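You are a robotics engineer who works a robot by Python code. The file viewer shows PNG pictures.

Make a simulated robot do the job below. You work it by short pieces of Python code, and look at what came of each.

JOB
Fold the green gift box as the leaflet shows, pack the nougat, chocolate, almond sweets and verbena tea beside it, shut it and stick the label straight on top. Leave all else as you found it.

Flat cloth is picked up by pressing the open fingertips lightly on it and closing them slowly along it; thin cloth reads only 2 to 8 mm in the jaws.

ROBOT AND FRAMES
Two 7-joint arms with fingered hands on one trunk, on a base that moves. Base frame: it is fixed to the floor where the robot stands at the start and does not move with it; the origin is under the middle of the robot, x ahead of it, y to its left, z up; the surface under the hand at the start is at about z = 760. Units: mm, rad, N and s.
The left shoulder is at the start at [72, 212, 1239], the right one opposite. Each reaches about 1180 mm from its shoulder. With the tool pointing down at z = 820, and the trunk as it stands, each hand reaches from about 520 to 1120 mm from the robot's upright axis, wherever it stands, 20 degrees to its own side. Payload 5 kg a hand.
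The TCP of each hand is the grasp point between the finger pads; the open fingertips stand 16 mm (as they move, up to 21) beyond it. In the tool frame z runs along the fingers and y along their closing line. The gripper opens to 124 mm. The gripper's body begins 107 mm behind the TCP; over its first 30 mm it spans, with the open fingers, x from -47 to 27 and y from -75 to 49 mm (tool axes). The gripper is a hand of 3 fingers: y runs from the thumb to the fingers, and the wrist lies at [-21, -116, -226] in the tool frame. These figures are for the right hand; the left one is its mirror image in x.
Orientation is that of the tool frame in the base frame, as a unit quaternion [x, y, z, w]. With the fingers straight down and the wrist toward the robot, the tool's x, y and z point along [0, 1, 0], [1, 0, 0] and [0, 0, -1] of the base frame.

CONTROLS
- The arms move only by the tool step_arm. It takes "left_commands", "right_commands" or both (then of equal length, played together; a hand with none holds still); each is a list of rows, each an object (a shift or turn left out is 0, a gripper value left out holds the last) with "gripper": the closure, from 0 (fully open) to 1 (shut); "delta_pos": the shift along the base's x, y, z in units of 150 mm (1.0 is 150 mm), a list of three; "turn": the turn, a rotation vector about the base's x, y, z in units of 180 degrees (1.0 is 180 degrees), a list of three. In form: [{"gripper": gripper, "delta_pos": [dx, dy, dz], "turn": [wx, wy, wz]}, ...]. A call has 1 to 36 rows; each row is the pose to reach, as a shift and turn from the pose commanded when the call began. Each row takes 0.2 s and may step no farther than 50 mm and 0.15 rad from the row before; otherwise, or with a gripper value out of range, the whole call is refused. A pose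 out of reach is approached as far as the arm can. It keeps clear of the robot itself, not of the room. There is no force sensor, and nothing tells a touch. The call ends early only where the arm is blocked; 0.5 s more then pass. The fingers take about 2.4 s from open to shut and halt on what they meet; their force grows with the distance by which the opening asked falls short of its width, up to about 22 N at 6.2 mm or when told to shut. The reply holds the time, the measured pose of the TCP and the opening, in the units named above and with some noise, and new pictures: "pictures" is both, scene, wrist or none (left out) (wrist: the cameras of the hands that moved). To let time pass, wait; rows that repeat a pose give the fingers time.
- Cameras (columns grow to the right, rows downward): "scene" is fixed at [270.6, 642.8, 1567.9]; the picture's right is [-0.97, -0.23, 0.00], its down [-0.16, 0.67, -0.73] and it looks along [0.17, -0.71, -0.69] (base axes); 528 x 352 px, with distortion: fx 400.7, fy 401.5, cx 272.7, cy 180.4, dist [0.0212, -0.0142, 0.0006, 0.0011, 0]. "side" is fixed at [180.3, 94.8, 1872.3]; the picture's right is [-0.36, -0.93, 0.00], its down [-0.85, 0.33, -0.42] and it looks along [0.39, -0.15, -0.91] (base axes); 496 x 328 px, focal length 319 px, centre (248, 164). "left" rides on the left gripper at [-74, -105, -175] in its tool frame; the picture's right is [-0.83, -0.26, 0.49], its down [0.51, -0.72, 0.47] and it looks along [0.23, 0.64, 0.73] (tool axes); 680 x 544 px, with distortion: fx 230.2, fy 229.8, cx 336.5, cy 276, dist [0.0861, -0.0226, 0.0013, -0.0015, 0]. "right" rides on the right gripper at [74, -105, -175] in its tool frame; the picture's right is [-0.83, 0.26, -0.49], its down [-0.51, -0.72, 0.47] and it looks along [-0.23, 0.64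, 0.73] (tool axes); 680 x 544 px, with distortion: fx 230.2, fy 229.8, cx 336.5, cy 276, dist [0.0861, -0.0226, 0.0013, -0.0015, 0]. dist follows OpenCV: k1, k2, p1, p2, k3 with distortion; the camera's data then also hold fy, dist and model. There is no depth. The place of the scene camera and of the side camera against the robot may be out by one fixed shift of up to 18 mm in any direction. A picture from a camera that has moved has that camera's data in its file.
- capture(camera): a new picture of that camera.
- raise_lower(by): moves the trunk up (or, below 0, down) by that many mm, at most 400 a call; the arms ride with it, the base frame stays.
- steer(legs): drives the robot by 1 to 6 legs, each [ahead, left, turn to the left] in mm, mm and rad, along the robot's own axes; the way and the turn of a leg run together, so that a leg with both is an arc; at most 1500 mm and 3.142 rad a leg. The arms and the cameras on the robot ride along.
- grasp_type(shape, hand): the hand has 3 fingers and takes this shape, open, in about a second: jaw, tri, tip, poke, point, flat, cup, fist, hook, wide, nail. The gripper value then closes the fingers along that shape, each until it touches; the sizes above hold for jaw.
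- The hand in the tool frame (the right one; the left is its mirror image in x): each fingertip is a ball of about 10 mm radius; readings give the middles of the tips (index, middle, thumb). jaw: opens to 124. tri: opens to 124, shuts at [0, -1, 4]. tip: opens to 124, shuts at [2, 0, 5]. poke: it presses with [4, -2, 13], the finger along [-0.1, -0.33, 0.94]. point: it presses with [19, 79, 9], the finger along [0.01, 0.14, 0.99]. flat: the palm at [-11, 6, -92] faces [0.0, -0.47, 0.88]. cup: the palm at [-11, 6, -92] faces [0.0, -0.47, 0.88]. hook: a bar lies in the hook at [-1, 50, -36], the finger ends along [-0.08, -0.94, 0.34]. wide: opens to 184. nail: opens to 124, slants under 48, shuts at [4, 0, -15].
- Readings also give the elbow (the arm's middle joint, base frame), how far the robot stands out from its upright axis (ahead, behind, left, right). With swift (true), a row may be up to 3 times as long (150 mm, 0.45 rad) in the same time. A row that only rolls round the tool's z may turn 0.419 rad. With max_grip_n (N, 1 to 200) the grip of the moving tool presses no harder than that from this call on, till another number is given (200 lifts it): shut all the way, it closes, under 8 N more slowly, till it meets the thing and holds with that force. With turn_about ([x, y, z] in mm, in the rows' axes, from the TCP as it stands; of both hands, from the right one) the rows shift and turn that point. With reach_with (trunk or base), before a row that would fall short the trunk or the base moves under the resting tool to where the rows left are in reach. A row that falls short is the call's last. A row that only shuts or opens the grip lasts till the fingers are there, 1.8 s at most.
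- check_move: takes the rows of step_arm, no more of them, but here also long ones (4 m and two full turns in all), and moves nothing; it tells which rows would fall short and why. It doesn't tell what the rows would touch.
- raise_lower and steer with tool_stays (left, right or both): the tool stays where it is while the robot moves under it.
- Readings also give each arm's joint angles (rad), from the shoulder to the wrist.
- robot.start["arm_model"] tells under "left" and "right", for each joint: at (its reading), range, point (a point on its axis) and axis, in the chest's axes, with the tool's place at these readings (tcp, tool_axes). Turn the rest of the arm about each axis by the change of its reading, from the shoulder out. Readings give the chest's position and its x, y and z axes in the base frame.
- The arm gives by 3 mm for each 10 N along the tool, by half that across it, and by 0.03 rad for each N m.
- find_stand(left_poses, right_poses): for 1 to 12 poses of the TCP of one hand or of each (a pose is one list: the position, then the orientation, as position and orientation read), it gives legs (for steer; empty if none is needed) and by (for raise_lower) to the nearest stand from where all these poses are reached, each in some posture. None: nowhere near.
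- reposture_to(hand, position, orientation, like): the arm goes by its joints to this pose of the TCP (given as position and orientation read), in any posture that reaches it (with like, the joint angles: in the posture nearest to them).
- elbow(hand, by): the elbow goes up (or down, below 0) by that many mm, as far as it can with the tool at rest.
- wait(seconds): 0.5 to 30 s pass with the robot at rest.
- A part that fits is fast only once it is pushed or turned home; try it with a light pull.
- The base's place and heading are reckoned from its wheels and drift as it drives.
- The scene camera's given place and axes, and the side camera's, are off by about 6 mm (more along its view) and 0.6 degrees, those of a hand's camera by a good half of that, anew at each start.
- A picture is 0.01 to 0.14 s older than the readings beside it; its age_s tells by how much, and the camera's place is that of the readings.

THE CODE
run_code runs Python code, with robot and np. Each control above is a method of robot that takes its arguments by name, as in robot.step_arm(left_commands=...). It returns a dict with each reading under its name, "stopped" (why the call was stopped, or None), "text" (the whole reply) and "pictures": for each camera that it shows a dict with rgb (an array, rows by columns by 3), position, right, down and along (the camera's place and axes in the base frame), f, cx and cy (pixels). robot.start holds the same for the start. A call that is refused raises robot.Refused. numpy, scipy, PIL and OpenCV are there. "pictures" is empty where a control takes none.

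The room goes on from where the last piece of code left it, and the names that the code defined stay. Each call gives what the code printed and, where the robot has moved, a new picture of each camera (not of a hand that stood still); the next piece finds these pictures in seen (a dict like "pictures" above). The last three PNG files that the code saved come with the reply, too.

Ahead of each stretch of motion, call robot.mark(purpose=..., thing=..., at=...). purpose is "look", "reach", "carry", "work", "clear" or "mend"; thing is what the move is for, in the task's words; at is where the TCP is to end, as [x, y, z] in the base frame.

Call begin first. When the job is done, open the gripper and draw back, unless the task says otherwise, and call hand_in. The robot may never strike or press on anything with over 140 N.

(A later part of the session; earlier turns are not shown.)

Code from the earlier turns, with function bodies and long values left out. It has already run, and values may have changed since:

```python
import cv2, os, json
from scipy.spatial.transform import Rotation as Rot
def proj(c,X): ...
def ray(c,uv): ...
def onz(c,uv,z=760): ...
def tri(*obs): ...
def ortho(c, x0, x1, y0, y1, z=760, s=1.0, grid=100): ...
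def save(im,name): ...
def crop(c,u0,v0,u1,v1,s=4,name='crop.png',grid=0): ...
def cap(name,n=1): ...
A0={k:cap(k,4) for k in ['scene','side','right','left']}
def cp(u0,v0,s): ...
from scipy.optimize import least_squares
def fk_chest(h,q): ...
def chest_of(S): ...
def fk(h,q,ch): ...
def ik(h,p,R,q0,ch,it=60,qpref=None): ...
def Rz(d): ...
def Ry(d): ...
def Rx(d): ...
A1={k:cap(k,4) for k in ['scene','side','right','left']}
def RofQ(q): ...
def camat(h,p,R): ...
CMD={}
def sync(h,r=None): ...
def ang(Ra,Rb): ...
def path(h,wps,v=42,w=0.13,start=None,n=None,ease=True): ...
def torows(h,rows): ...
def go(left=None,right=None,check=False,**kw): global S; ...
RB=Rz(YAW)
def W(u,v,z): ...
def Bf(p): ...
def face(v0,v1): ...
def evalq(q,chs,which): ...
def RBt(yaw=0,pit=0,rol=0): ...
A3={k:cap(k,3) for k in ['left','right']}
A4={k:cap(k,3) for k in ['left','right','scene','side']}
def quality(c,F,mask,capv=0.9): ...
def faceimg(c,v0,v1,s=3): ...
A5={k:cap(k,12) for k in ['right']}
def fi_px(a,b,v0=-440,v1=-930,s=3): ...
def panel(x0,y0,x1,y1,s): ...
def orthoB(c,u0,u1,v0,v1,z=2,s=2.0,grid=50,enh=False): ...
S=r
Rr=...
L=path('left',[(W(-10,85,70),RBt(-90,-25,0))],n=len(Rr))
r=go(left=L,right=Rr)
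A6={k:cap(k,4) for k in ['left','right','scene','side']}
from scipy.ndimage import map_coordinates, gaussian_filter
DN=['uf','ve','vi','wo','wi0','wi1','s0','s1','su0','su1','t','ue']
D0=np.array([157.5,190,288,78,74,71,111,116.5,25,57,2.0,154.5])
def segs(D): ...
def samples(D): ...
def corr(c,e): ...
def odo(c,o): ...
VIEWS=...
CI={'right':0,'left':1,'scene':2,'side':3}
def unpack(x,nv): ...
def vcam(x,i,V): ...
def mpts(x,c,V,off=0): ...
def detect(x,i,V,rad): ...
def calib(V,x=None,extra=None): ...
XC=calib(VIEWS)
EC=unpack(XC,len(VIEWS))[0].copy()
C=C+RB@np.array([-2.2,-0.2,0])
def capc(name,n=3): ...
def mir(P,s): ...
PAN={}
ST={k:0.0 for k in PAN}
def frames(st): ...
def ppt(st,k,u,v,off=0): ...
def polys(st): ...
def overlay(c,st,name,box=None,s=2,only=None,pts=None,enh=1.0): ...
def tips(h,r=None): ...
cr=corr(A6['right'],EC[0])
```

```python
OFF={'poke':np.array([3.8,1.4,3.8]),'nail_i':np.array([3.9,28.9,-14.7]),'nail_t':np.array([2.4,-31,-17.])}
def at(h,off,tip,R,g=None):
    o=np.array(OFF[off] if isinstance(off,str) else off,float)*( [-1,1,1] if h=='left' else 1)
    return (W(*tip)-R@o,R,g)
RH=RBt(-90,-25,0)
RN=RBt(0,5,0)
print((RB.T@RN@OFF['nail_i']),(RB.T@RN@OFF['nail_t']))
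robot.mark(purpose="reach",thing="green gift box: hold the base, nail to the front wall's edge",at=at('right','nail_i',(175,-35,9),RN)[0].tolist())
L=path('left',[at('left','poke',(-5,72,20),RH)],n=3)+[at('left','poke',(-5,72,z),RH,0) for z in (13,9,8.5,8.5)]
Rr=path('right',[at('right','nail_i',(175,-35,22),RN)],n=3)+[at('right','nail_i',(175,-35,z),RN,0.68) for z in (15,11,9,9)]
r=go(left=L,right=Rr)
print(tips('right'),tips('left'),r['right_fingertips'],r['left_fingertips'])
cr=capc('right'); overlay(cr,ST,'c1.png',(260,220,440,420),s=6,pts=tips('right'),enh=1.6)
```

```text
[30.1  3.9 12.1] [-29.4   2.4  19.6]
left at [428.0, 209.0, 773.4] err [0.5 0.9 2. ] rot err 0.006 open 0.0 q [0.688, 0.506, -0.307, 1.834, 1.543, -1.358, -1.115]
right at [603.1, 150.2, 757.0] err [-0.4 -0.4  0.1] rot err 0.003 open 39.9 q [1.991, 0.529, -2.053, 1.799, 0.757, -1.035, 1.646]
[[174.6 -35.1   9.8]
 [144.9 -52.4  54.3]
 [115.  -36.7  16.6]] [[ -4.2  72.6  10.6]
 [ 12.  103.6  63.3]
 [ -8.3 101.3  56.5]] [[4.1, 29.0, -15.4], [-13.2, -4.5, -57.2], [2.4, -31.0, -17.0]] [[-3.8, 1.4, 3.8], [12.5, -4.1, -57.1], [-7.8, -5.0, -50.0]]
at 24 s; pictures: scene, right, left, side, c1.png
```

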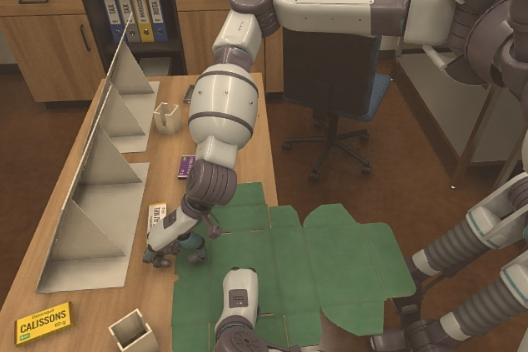

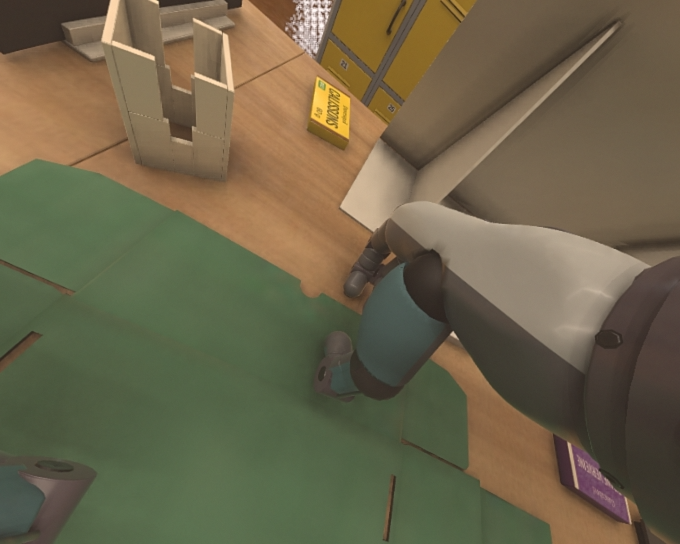

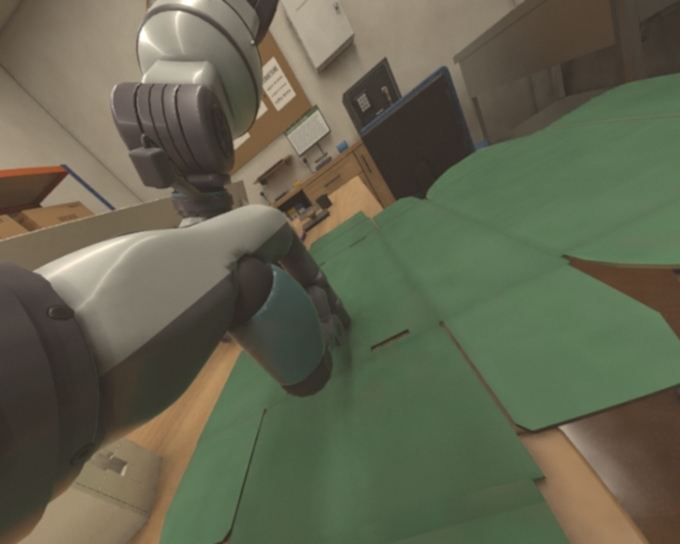

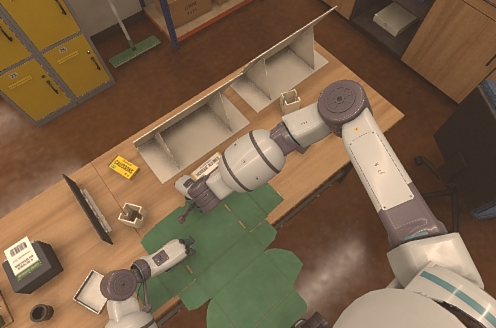

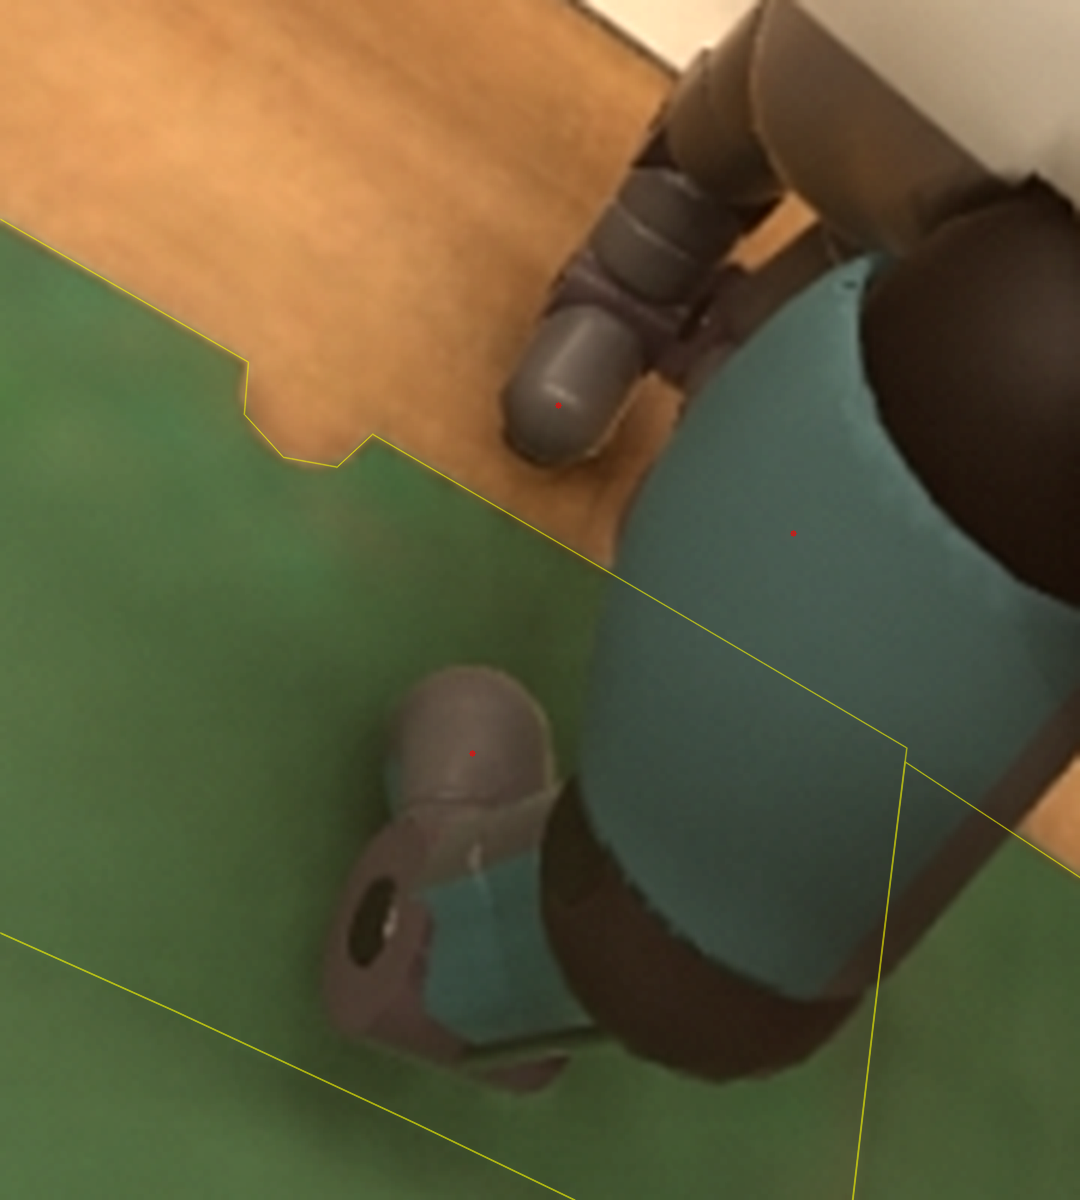

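```python
robot.mark(purpose="work",thing="green gift box: nail under the front wall",at=at('right','nail_i',(152,-35,8.5),RN)[0].tolist())
L=[at('left','poke',(-5,72,7),RH,0)]
Rr=[at('right','nail_i',(u,-35,8.3),RN,0.68) for u in (172,168,164,160,156,152)]
r=go(left=L,right=Rr)
print(tips('right'),tips('left'),r['right_fingertips'],r['left_fingertips'])
cr=capc('right'); overlay(cr,ST,'c1.png',(100,150,500,480),s=3.5,pts=tips('right'),enh=1.6)
```

```text
left at [427.3, 207.7, 772.7] err [-0.2 -0.4  2.8] rot err 0.008 open 0.0 q [0.686, 0.506, -0.307, 1.833, 1.545, -1.36, -1.115]
right at [584.1, 142.6, 759.7] err [ 2.2 -0.2  3.5] rot err 0.008 open 45.7 q [1.983, 0.55, -2.047, 1.855, 0.721, -1.068, 1.679]
[[157.  -36.8  11.1]
 [124.1 -53.3  57. ]
 [ 94.6 -37.5  18.4]] [[ -6.7  73.2   9.2]
 [ 11.1 102.7  62.5]
 [ -9.2 100.4  55.8]] [[3.1, 32.0, -14.1], [-13.2, -4.5, -57.2], [2.4, -30.8, -16.2]] [[-5.2, -0.3, 3.7], [12.5, -4.1, -57.1], [-7.8, -5.0, -50.0]]
at 26 s; pictures: scene, right, side, c1.png
```

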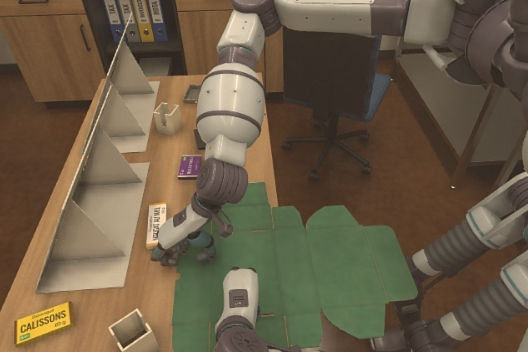

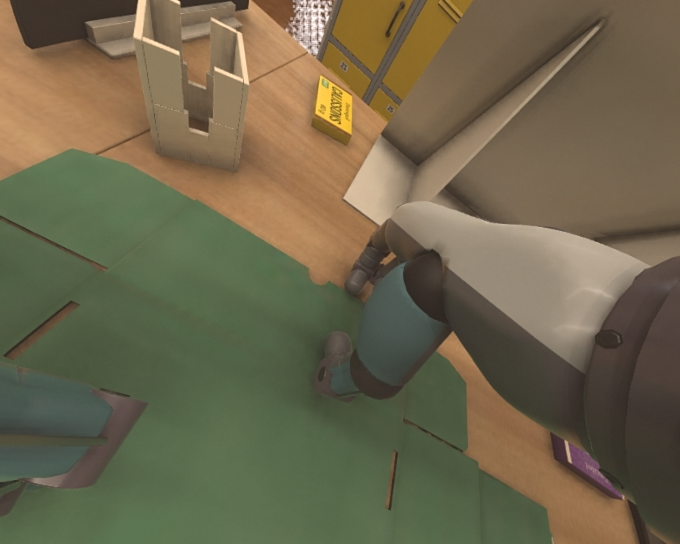

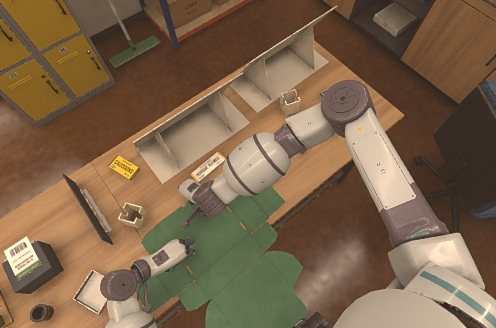

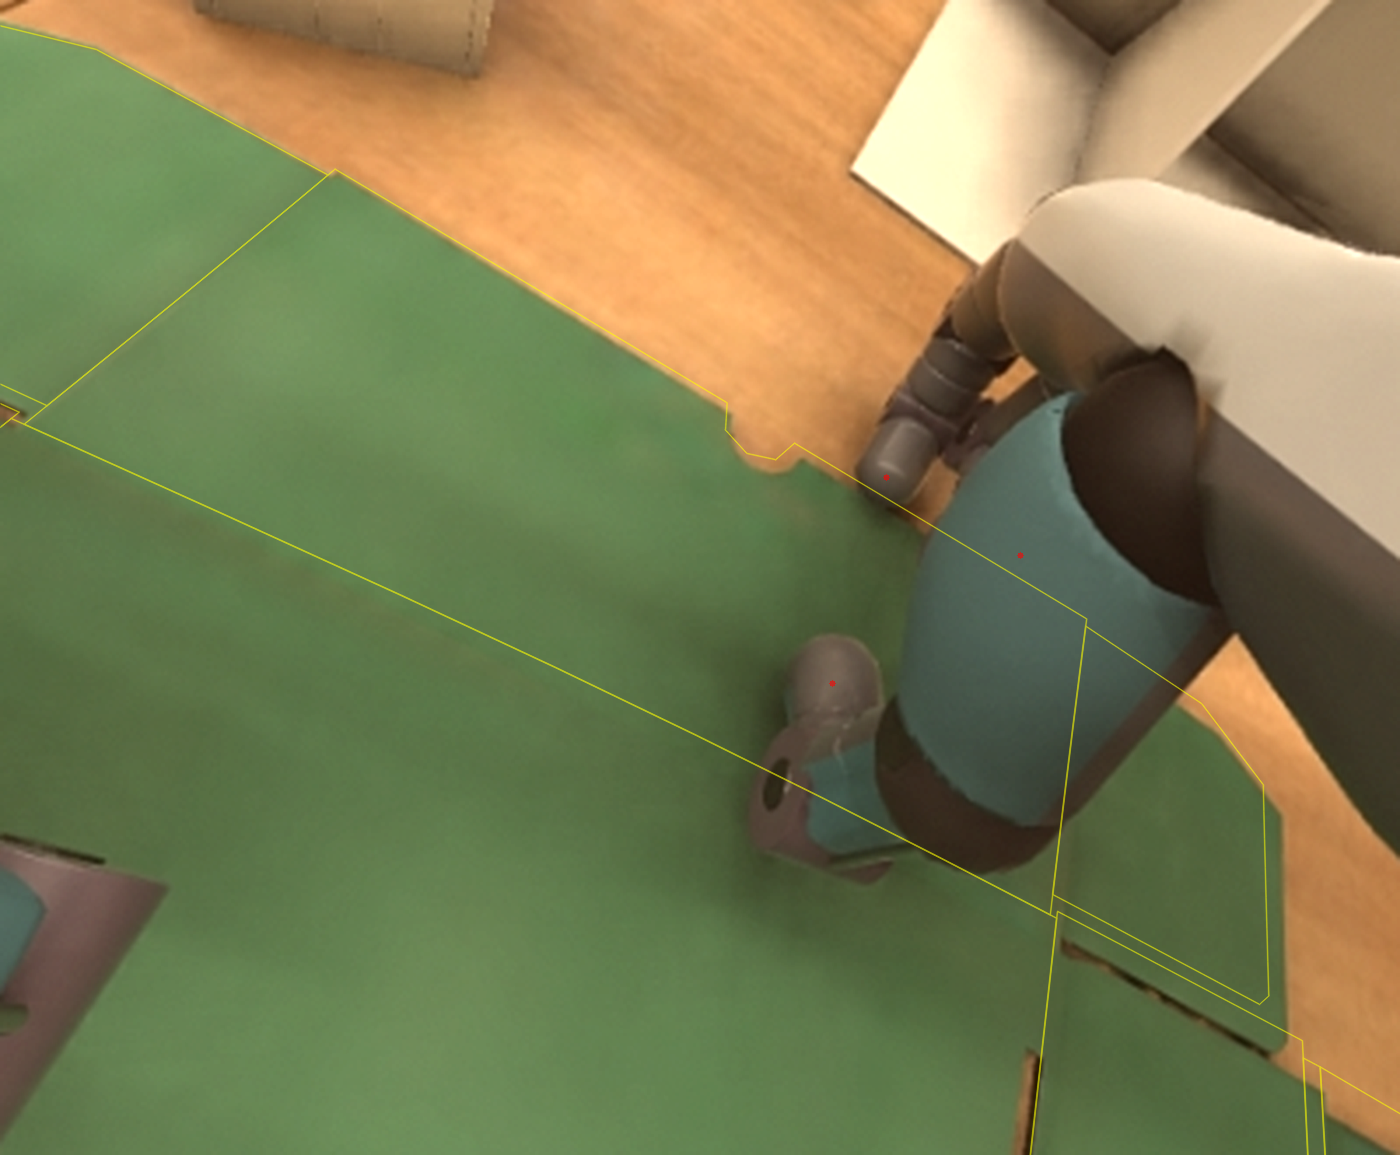

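```python
cr=capc('right',10)
def zz(c,box,s=20,gam=0.6):
    a=crop(c,*box,s=s,name=None).astype(float)/255; return (np.clip(a*1.3,0,1)**gam*255).astype(np.uint8)
save(np.hstack([zz(A6['right'],(332,255,382,310),14),zz(cr,(332,255,382,310),14)]),'c1.png')
save(np.hstack([zz(A0['right'],(330,230,400,300),10),zz(A0['right'],(285,365,355,435),10)]),'c2.png')
save(np.hstack([zz(A6['scene'],(130,200,220,260),8),zz(cap('scene',8),(135,220,225,280),8)]),'c3.png')
```

```text
at 26 s; pictures: c1.png, c2.png, c3.png
```

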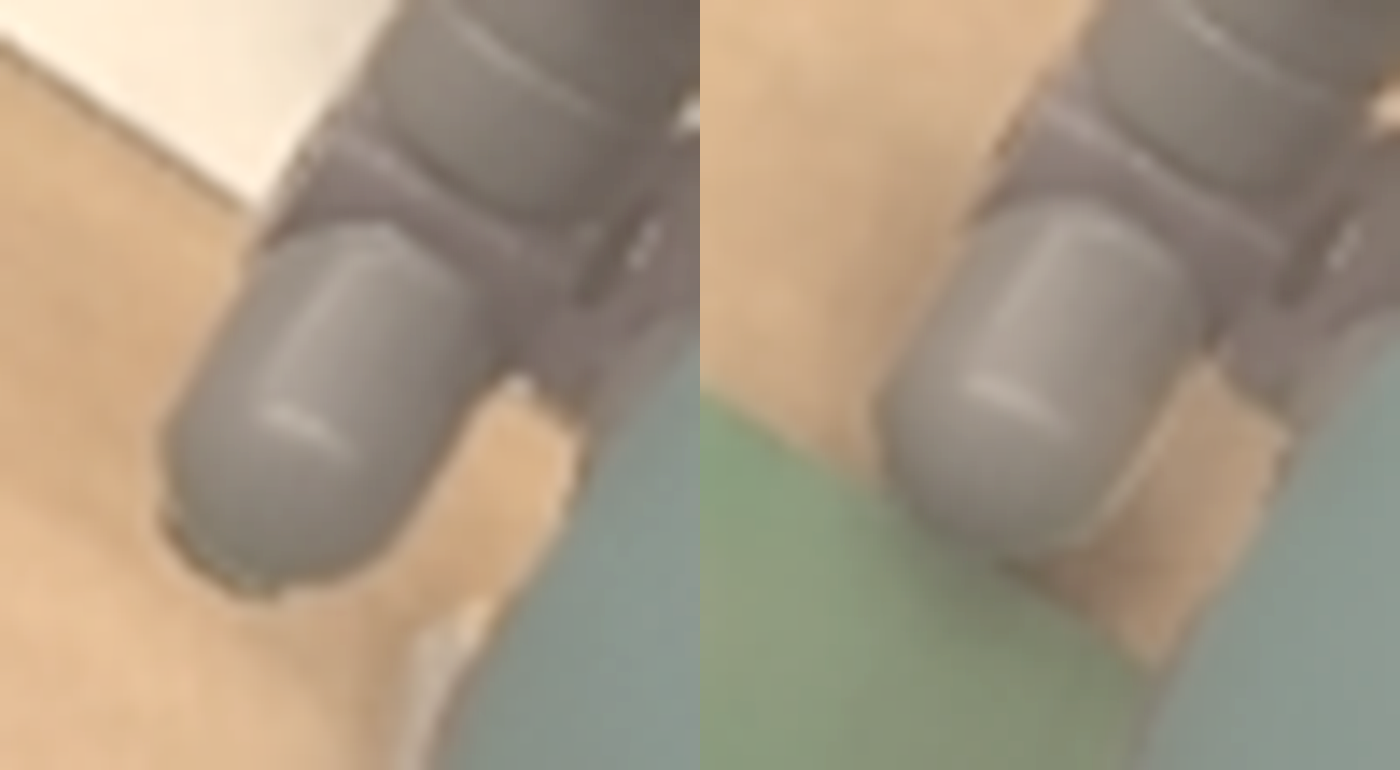

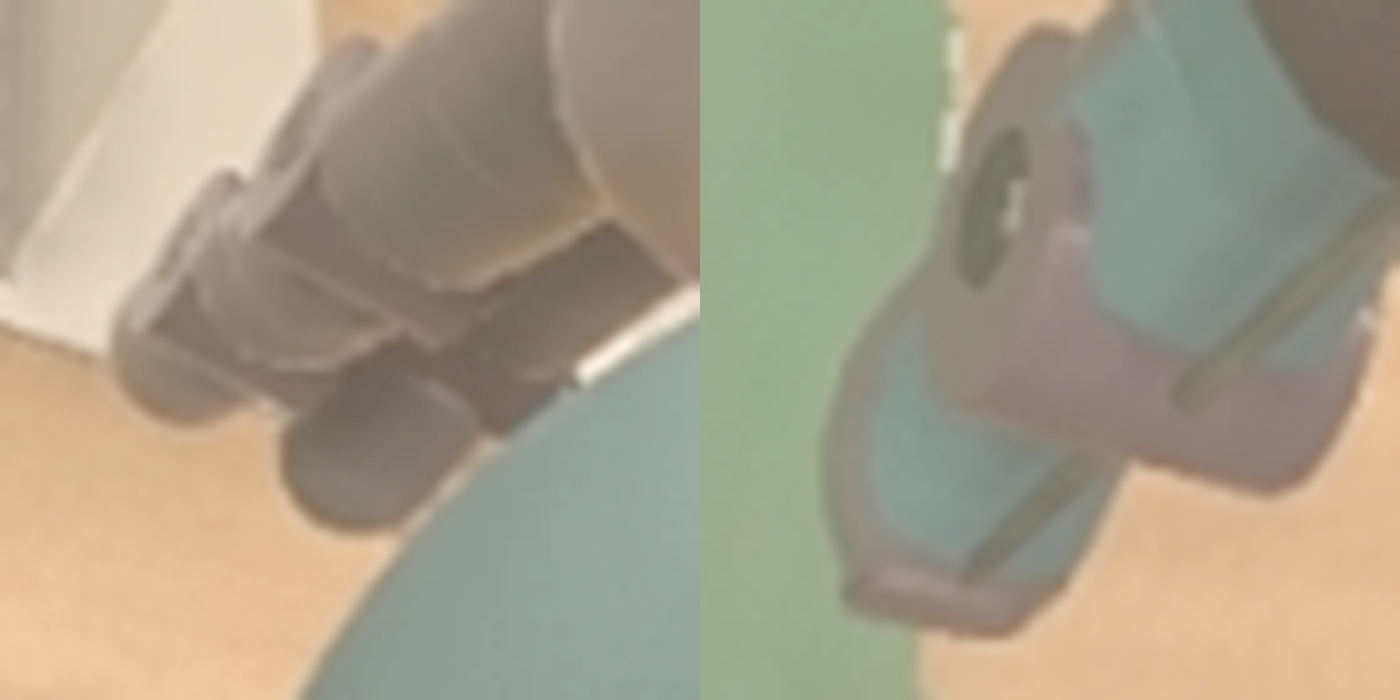

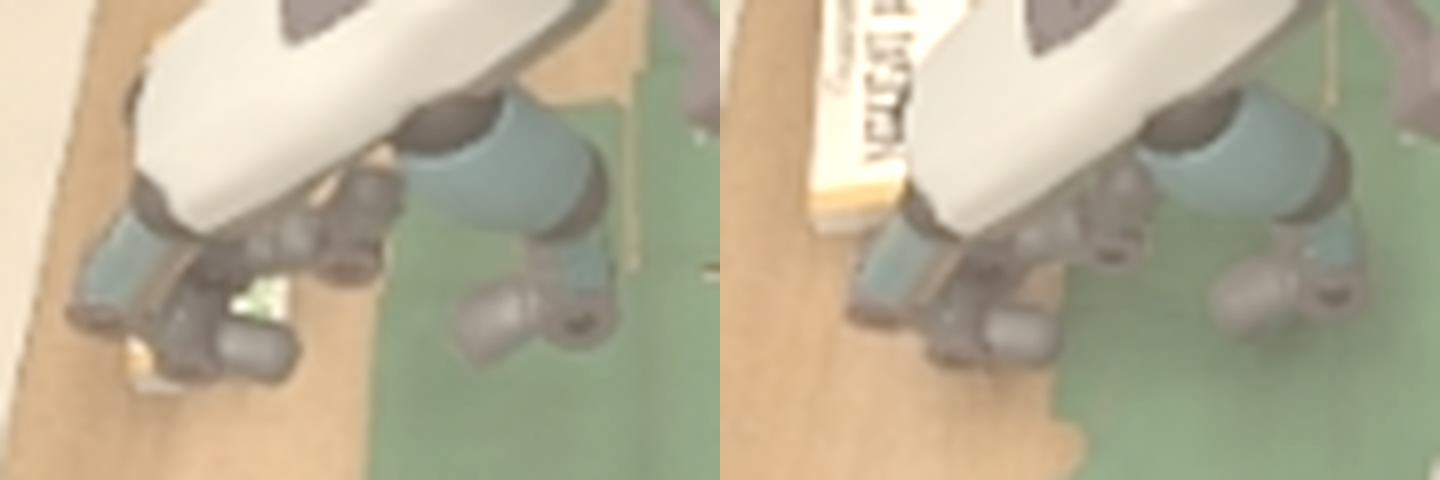

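```python
def arcF(th,uc=71.5,rr=81,du=2.5,dz=9.5): return (uc+rr*np.cos(np.radians(th))+du,-35,dz+rr*np.sin(np.radians(th)))
robot.mark(purpose="work",thing="green gift box: lift the front wall",at=at('right','nail_i',arcF(16),RN)[0].tolist())
Rr=[at('right','nail_i',arcF(t),RN,0.68) for t in (1,4,8,12,16)]
r=go(right=Rr)
print(tips('right'),tips('left'),r['right_fingertips'],r['left_fingertips'])
ST.update(u=-2.5,yaw=-1.6,back=-0.7,lid=-1.5)
cr=capc('right'); overlay(cr,ST,'c1.png',(0,100,560,544),s=2.5,pts=tips('right'),enh=1.6)
```

```text
right at [582.2, 143.1, 780.4] err [0.4 0.4 0.7] rot err 0.004 open 40.0 q [2.025, 0.559, -2.044, 1.881, 0.766, -1.082, 1.663]
[[152.4 -35.   32.9]
 [123.  -52.   77.7]
 [ 93.1 -36.3  39.3]] [[ -5.   72.7  12.5]
 [ 10.8 103.   64.5]
 [ -9.7 100.   58.7]] [[3.8, 28.8, -15.1], [-13.2, -4.5, -57.2], [2.4, -30.8, -16.2]] [[-3.4, 1.0, 2.9], [12.5, -4.1, -57.1], [-8.0, -4.0, -50.5]]
at 28 s; pictures: scene, right, side, c1.png
```

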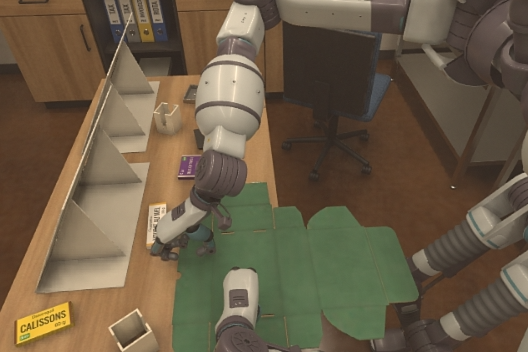

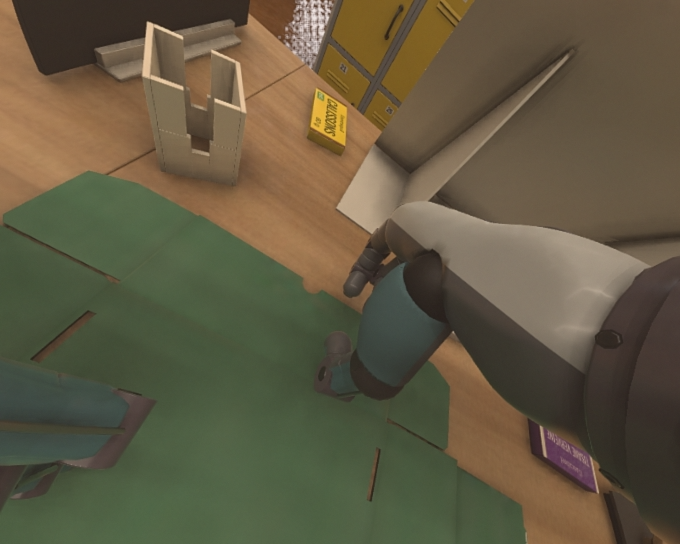

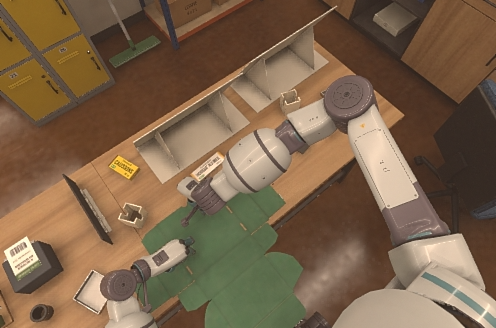

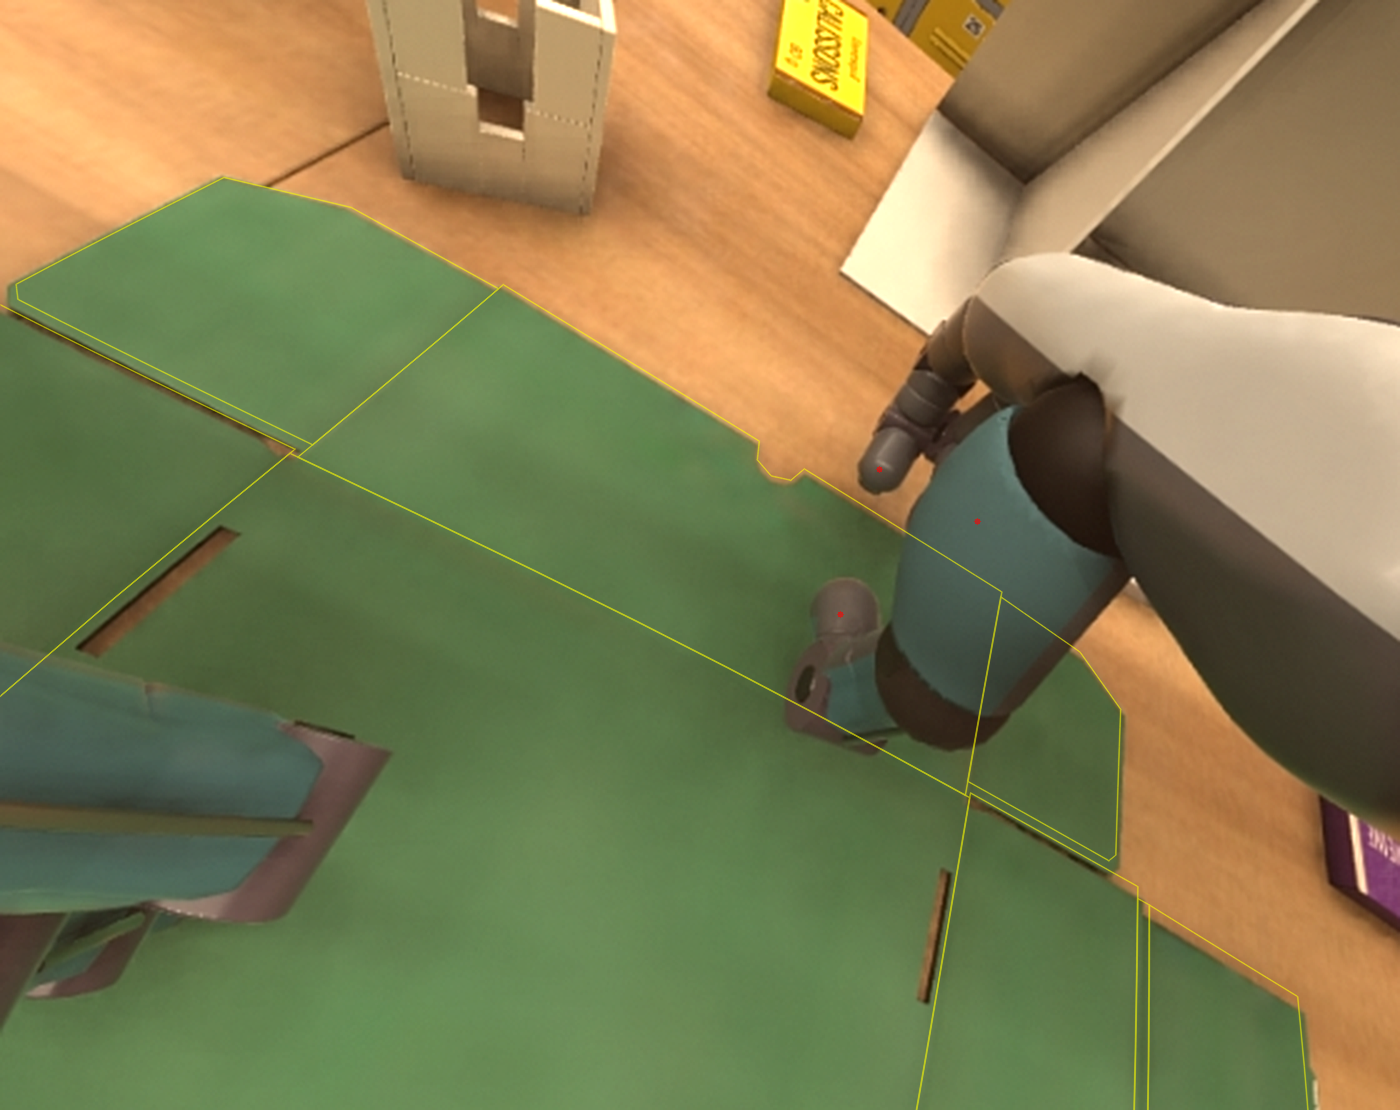

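```python
RP=RBt(0,25,0)
L=path('left',[at('left','poke',(-20,68,32),RH),at('left','poke',(-148,30,22),RH)])
Rr=path('right',[at('right','poke',(176,-35,42),RP)],n=len(L))
r=go(left=L+[at('left','poke',(-150,30,6),RH,0)],right=Rr,check=True)
if 'every row' in r['text']:
    robot.mark(purpose="mend",thing="green gift box: tip the blank over the table edge to get under the front wall",at=L[-1][0].tolist())
    r=go(left=L,right=Rr)
    r=robot.grasp_type(shape='poke',hand='right'); S=r; CMD['right'][2]=0
    print(tips('right'),tips('left'),r['right_fingertips'])
    overlay(capc('scene'),ST,'c1.png',(120,150,430,352),s=4.5,pts=list(tips('right'))+list(tips('left')))
```

```text
every row is in reach
left fingertips at the last pose, as now bent (base frame): [[303.0, 116.0, 766.0], [309.0, 150.0, 819.0], [290.0, 140.0, 813.0]]
right fingertips at the last pose, as now bent (base frame): [[662.0, 176.0, 807.0], [657.0, 156.0, 859.0], [612.0, 157.0, 833.0]]
left at [306.7, 119.0, 787.7] err [-0.5 -1.2  2.8] rot err 0.007 open 0.0 q [0.429, 0.553, -0.305, 2.199, 1.428, -1.265, -0.967]
right at [634.0, 161.2, 804.4] err [ 0.9 -0.1 -1.6] rot err 0.002 open 40.0 q [2.063, 0.457, -1.979, 1.524, 1.4, -1.077, 1.143]
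[[180.6 -36.   37.1]
 [197.1 -52.5  94.6]
 [195.6 -25.7  86.8]] [[-150.2   29.6   24. ]
 [-133.    60.    77.4]
 [-153.5   57.    71.6]] [[3.6, 5.7, 5.2], [-13.0, -3.7, -53.9], [13.8, -1.7, -46.2]]
at 32 s; pictures: scene, right, left, side, c1.png
```

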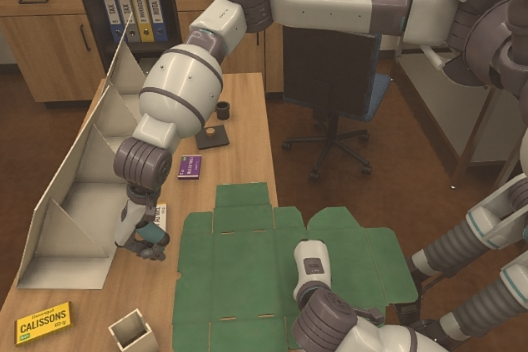

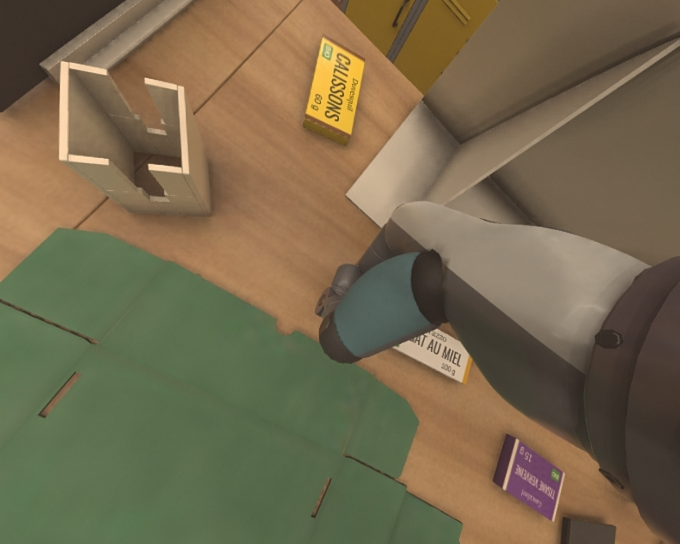

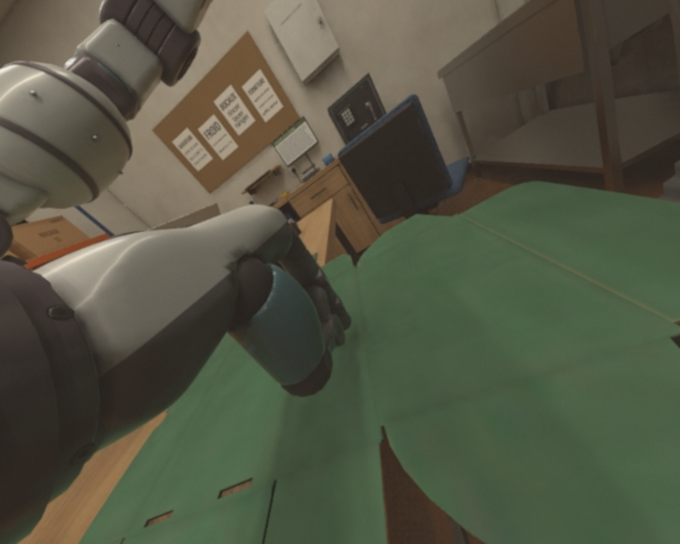

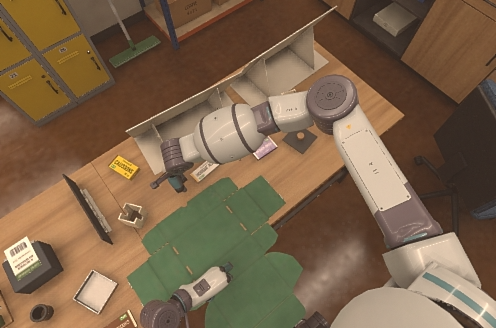

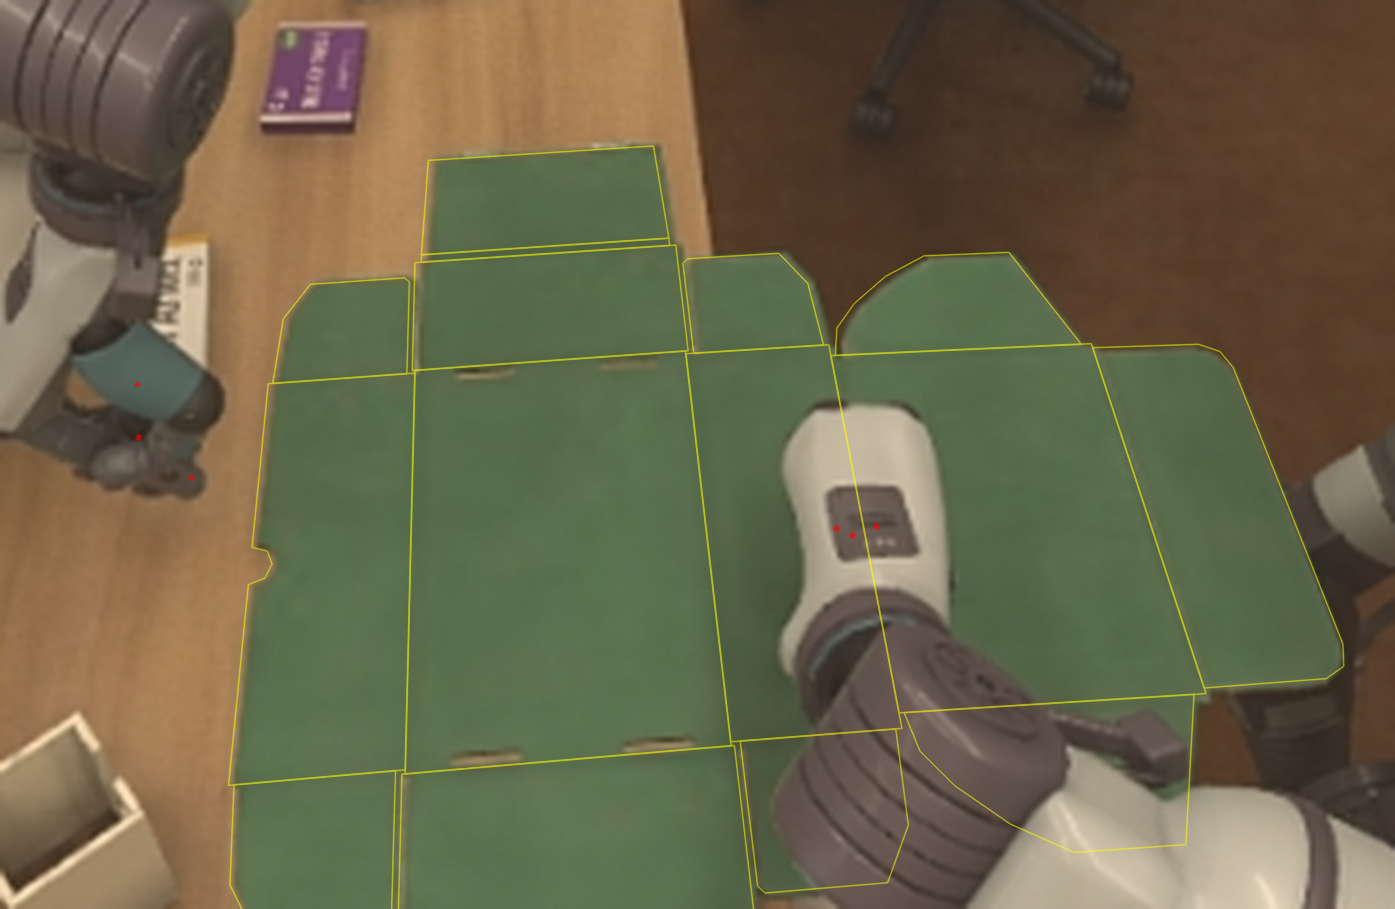

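```python
print(S['text'])
p,R,pts,axs=fk('right',S['right_joint angles'],chest_of(S)); print(np.array([Bf(x) for x in pts]))
sc1=capc('scene',6); sd1=capc('side',6)
save(np.hstack([crop(A4['scene'],0,0,200,320,3.5,None),crop(sc1,0,0,200,320,3.5,None)]),'c1.png')
save(np.vstack([crop(A1['side'],110,40,360,200,5,None),crop(sd1,110,40,360,200,5,None)]),'c2.png')
```

```text
time: 31.8
left_position: [306.3, 118.9, 787.5]
left_orientation: [0.961, 0.171, 0.037, 0.214]
left_opening: 0.0
left_shape: poke
left_fingertips: [[-4.7, 0.7, 4.2], [12.5, -4.1, -57.1], [-8.0, -4.0, -50.5]]
left_joint angles: [0.429, 0.553, -0.304, 2.199, 1.426, -1.264, -0.967]
left_elbow: [-160.8, 398.9, 825.7]
right_position: [634.5, 161.0, 804.2]
right_orientation: [0.561, 0.799, -0.178, -0.124]
right_opening: 0.0
right_shape: poke
right_fingertips: [[3.6, 5.7, 5.2], [-13.0, -3.7, -53.9], [13.8, -1.7, -46.2]]
right_joint angles: [2.063, 0.459, -1.979, 1.525, 1.398, -1.077, 1.145]
right_elbow: [526.6, -257.0, 1230.3]
trunk travel left (down, up): [-433.0, 130.0]
robot x, y, heading: [-90.4, -60.5, 0.35]
stands out: [851.0, 260.0, 543.0, 487.0]
chest position: [-39.0, -42.0, 1245.8]
chest axes: [[0.8363, 0.2995, -0.4593], [-0.3372, 0.9414, 0.0001], [0.4324, 0.1548, 0.8883]]
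[[-507.3 -130.4  476.6]
 [-507.4 -214.1  476.6]
 [-378.8 -277.9  478.5]
 [ -64.1 -397.2  469. ]
 [  31.6 -301.4  415.1]
 [ 168.1  -61.   298.1]
 [ 179.5  -61.1  244.2]]
at 32 s; pictures: c1.png, c2.png
```

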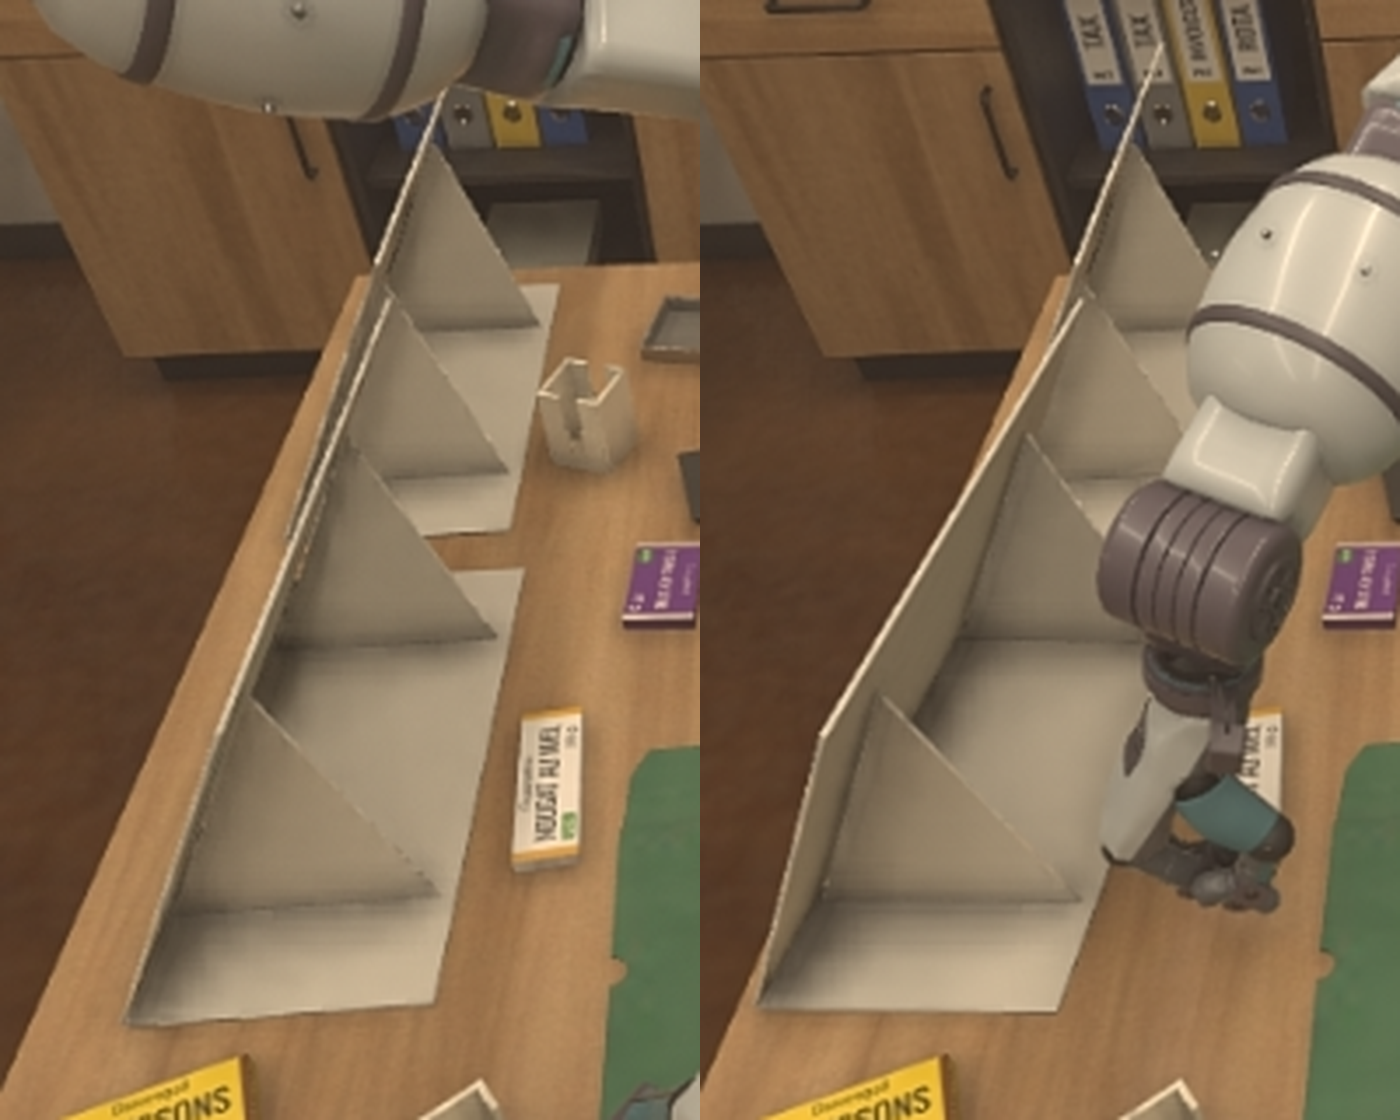

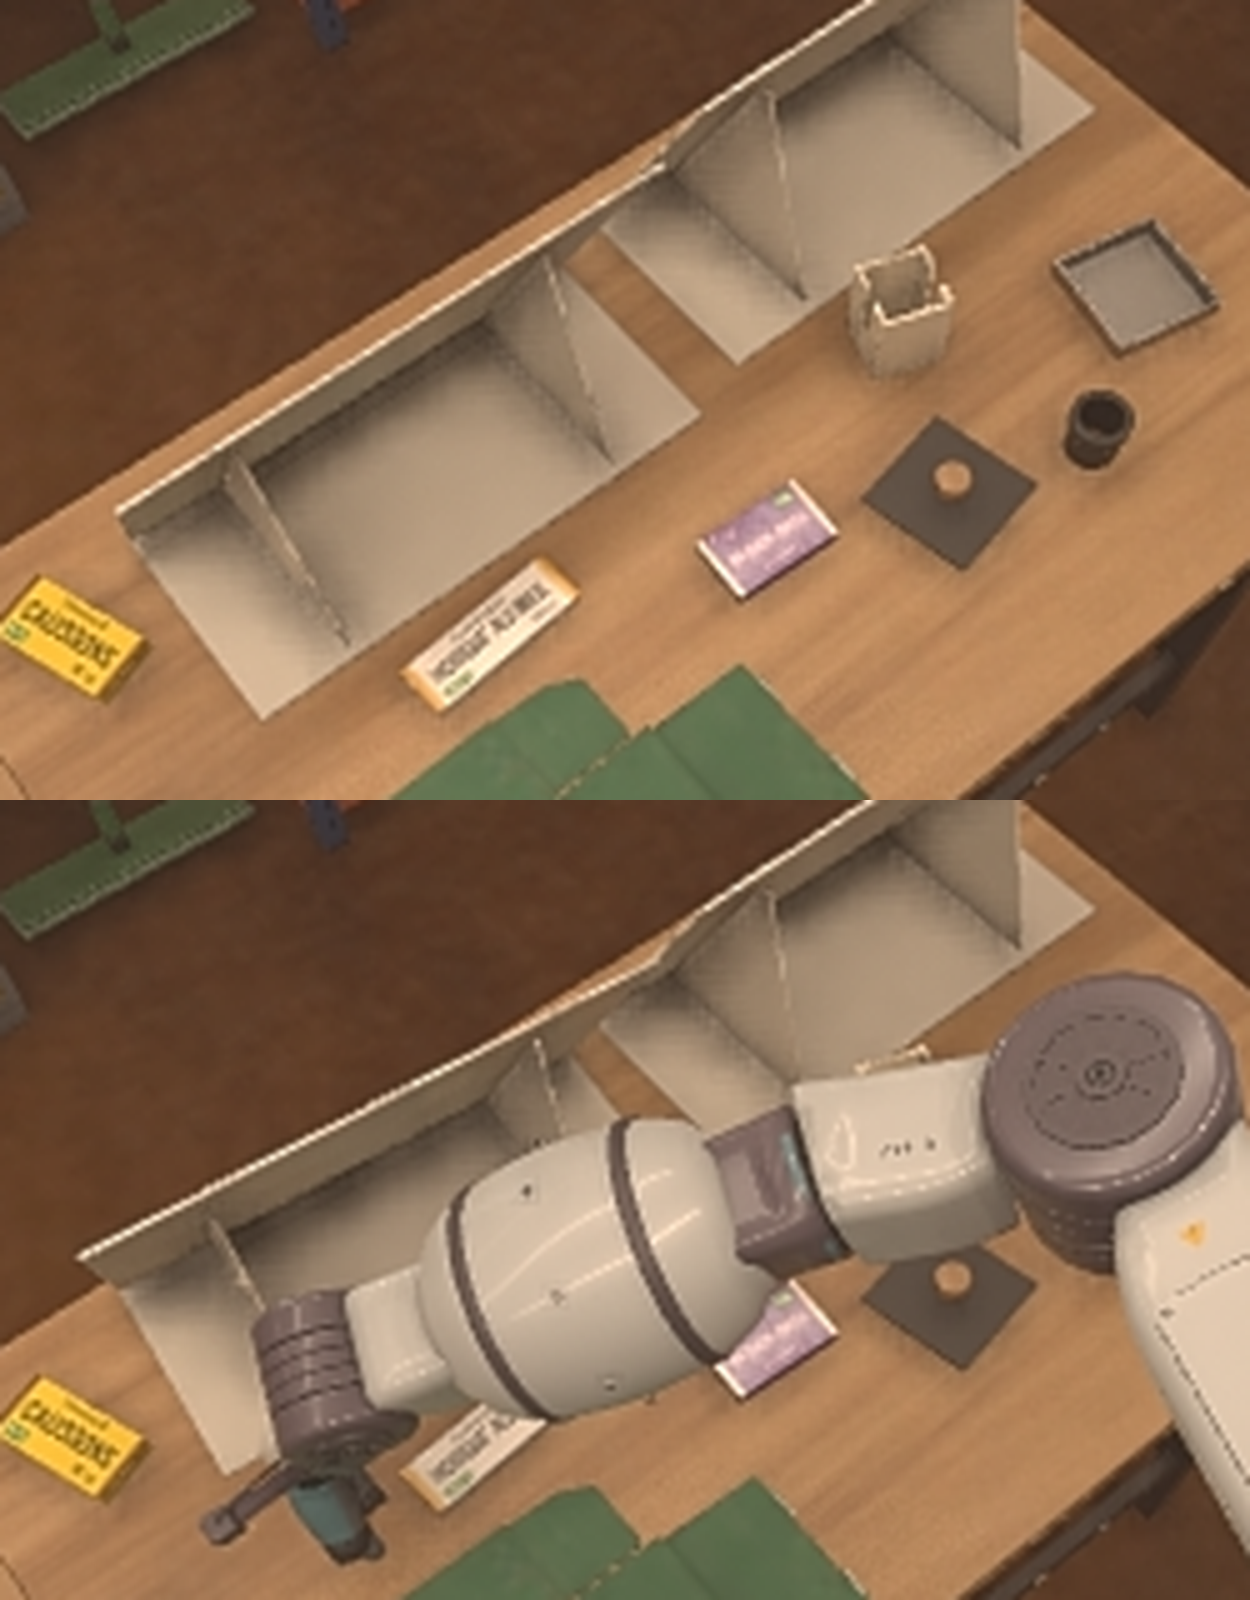

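```python
sd0=corr(A1['side'],EC[3]); sc0=corr(A4['scene'],EC[2])
q=cp(110,40,5); q2=cp(0,0,3.5)
for nm,a,b in [('foot L',(263,718),(226,673))]: print(nm,Bf(onz(sd0,q(*a),762)),Bf(onz(sd1,q(*b),762)))
print('foot R before',Bf(onz(sd0,q(700,412),762)))
for nm,a,b in [('foot L',(434,1003),(357,1012)),('BL',(127,1023),(58,1006))]: print(nm,Bf(onz(sc0,q2(*a),762)),Bf(onz(sc1,q2(*b),762)))
for nm,a,b,c_,d in [('TL',(220,733),(122,737),(117,514),(78,456)),('TR',(390,298),(383,300),(664,166),(660,160))]:
    print(nm,Bf(tri((sc0,q2(*a)),(sd0,q(*c_)))[0]),Bf(tri((sc1,q2(*b)),(sd1,q(*d)))[0]))
for nm,a in [('support tip before',(349,646)),('support2 tip before',(609,462))]: print(nm,Bf(onz(sd0,q(*a),762)))
print('support tip now',Bf(onz(sc1,q2(380,901),762)))
cr=capc('right',4); save(crop(cr,280,180,520,400,5,None),'c1.png')
```

```text
foot L [270.6   8.6   2. ] [319.2   8.9   2. ]
foot R before [ 258.4 -412.2    2. ]
foot L [268.8  10.6   2. ] [316.5  11.2   2. ]
BL [459.4   1.5   2. ] [506.9 -16.6   2. ]
TL [309.5   9.9 264. ] [359.2   6.1 263.8]
TR [ 293.1 -409.8  268. ] [ 299.6 -412.1  265.8]
support tip before [276.4 -74.1   2. ]
support2 tip before [ 270.9 -326.3    2. ]
support tip now [317.  -74.5   2. ]
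at 32 s; pictures: c1.png
```

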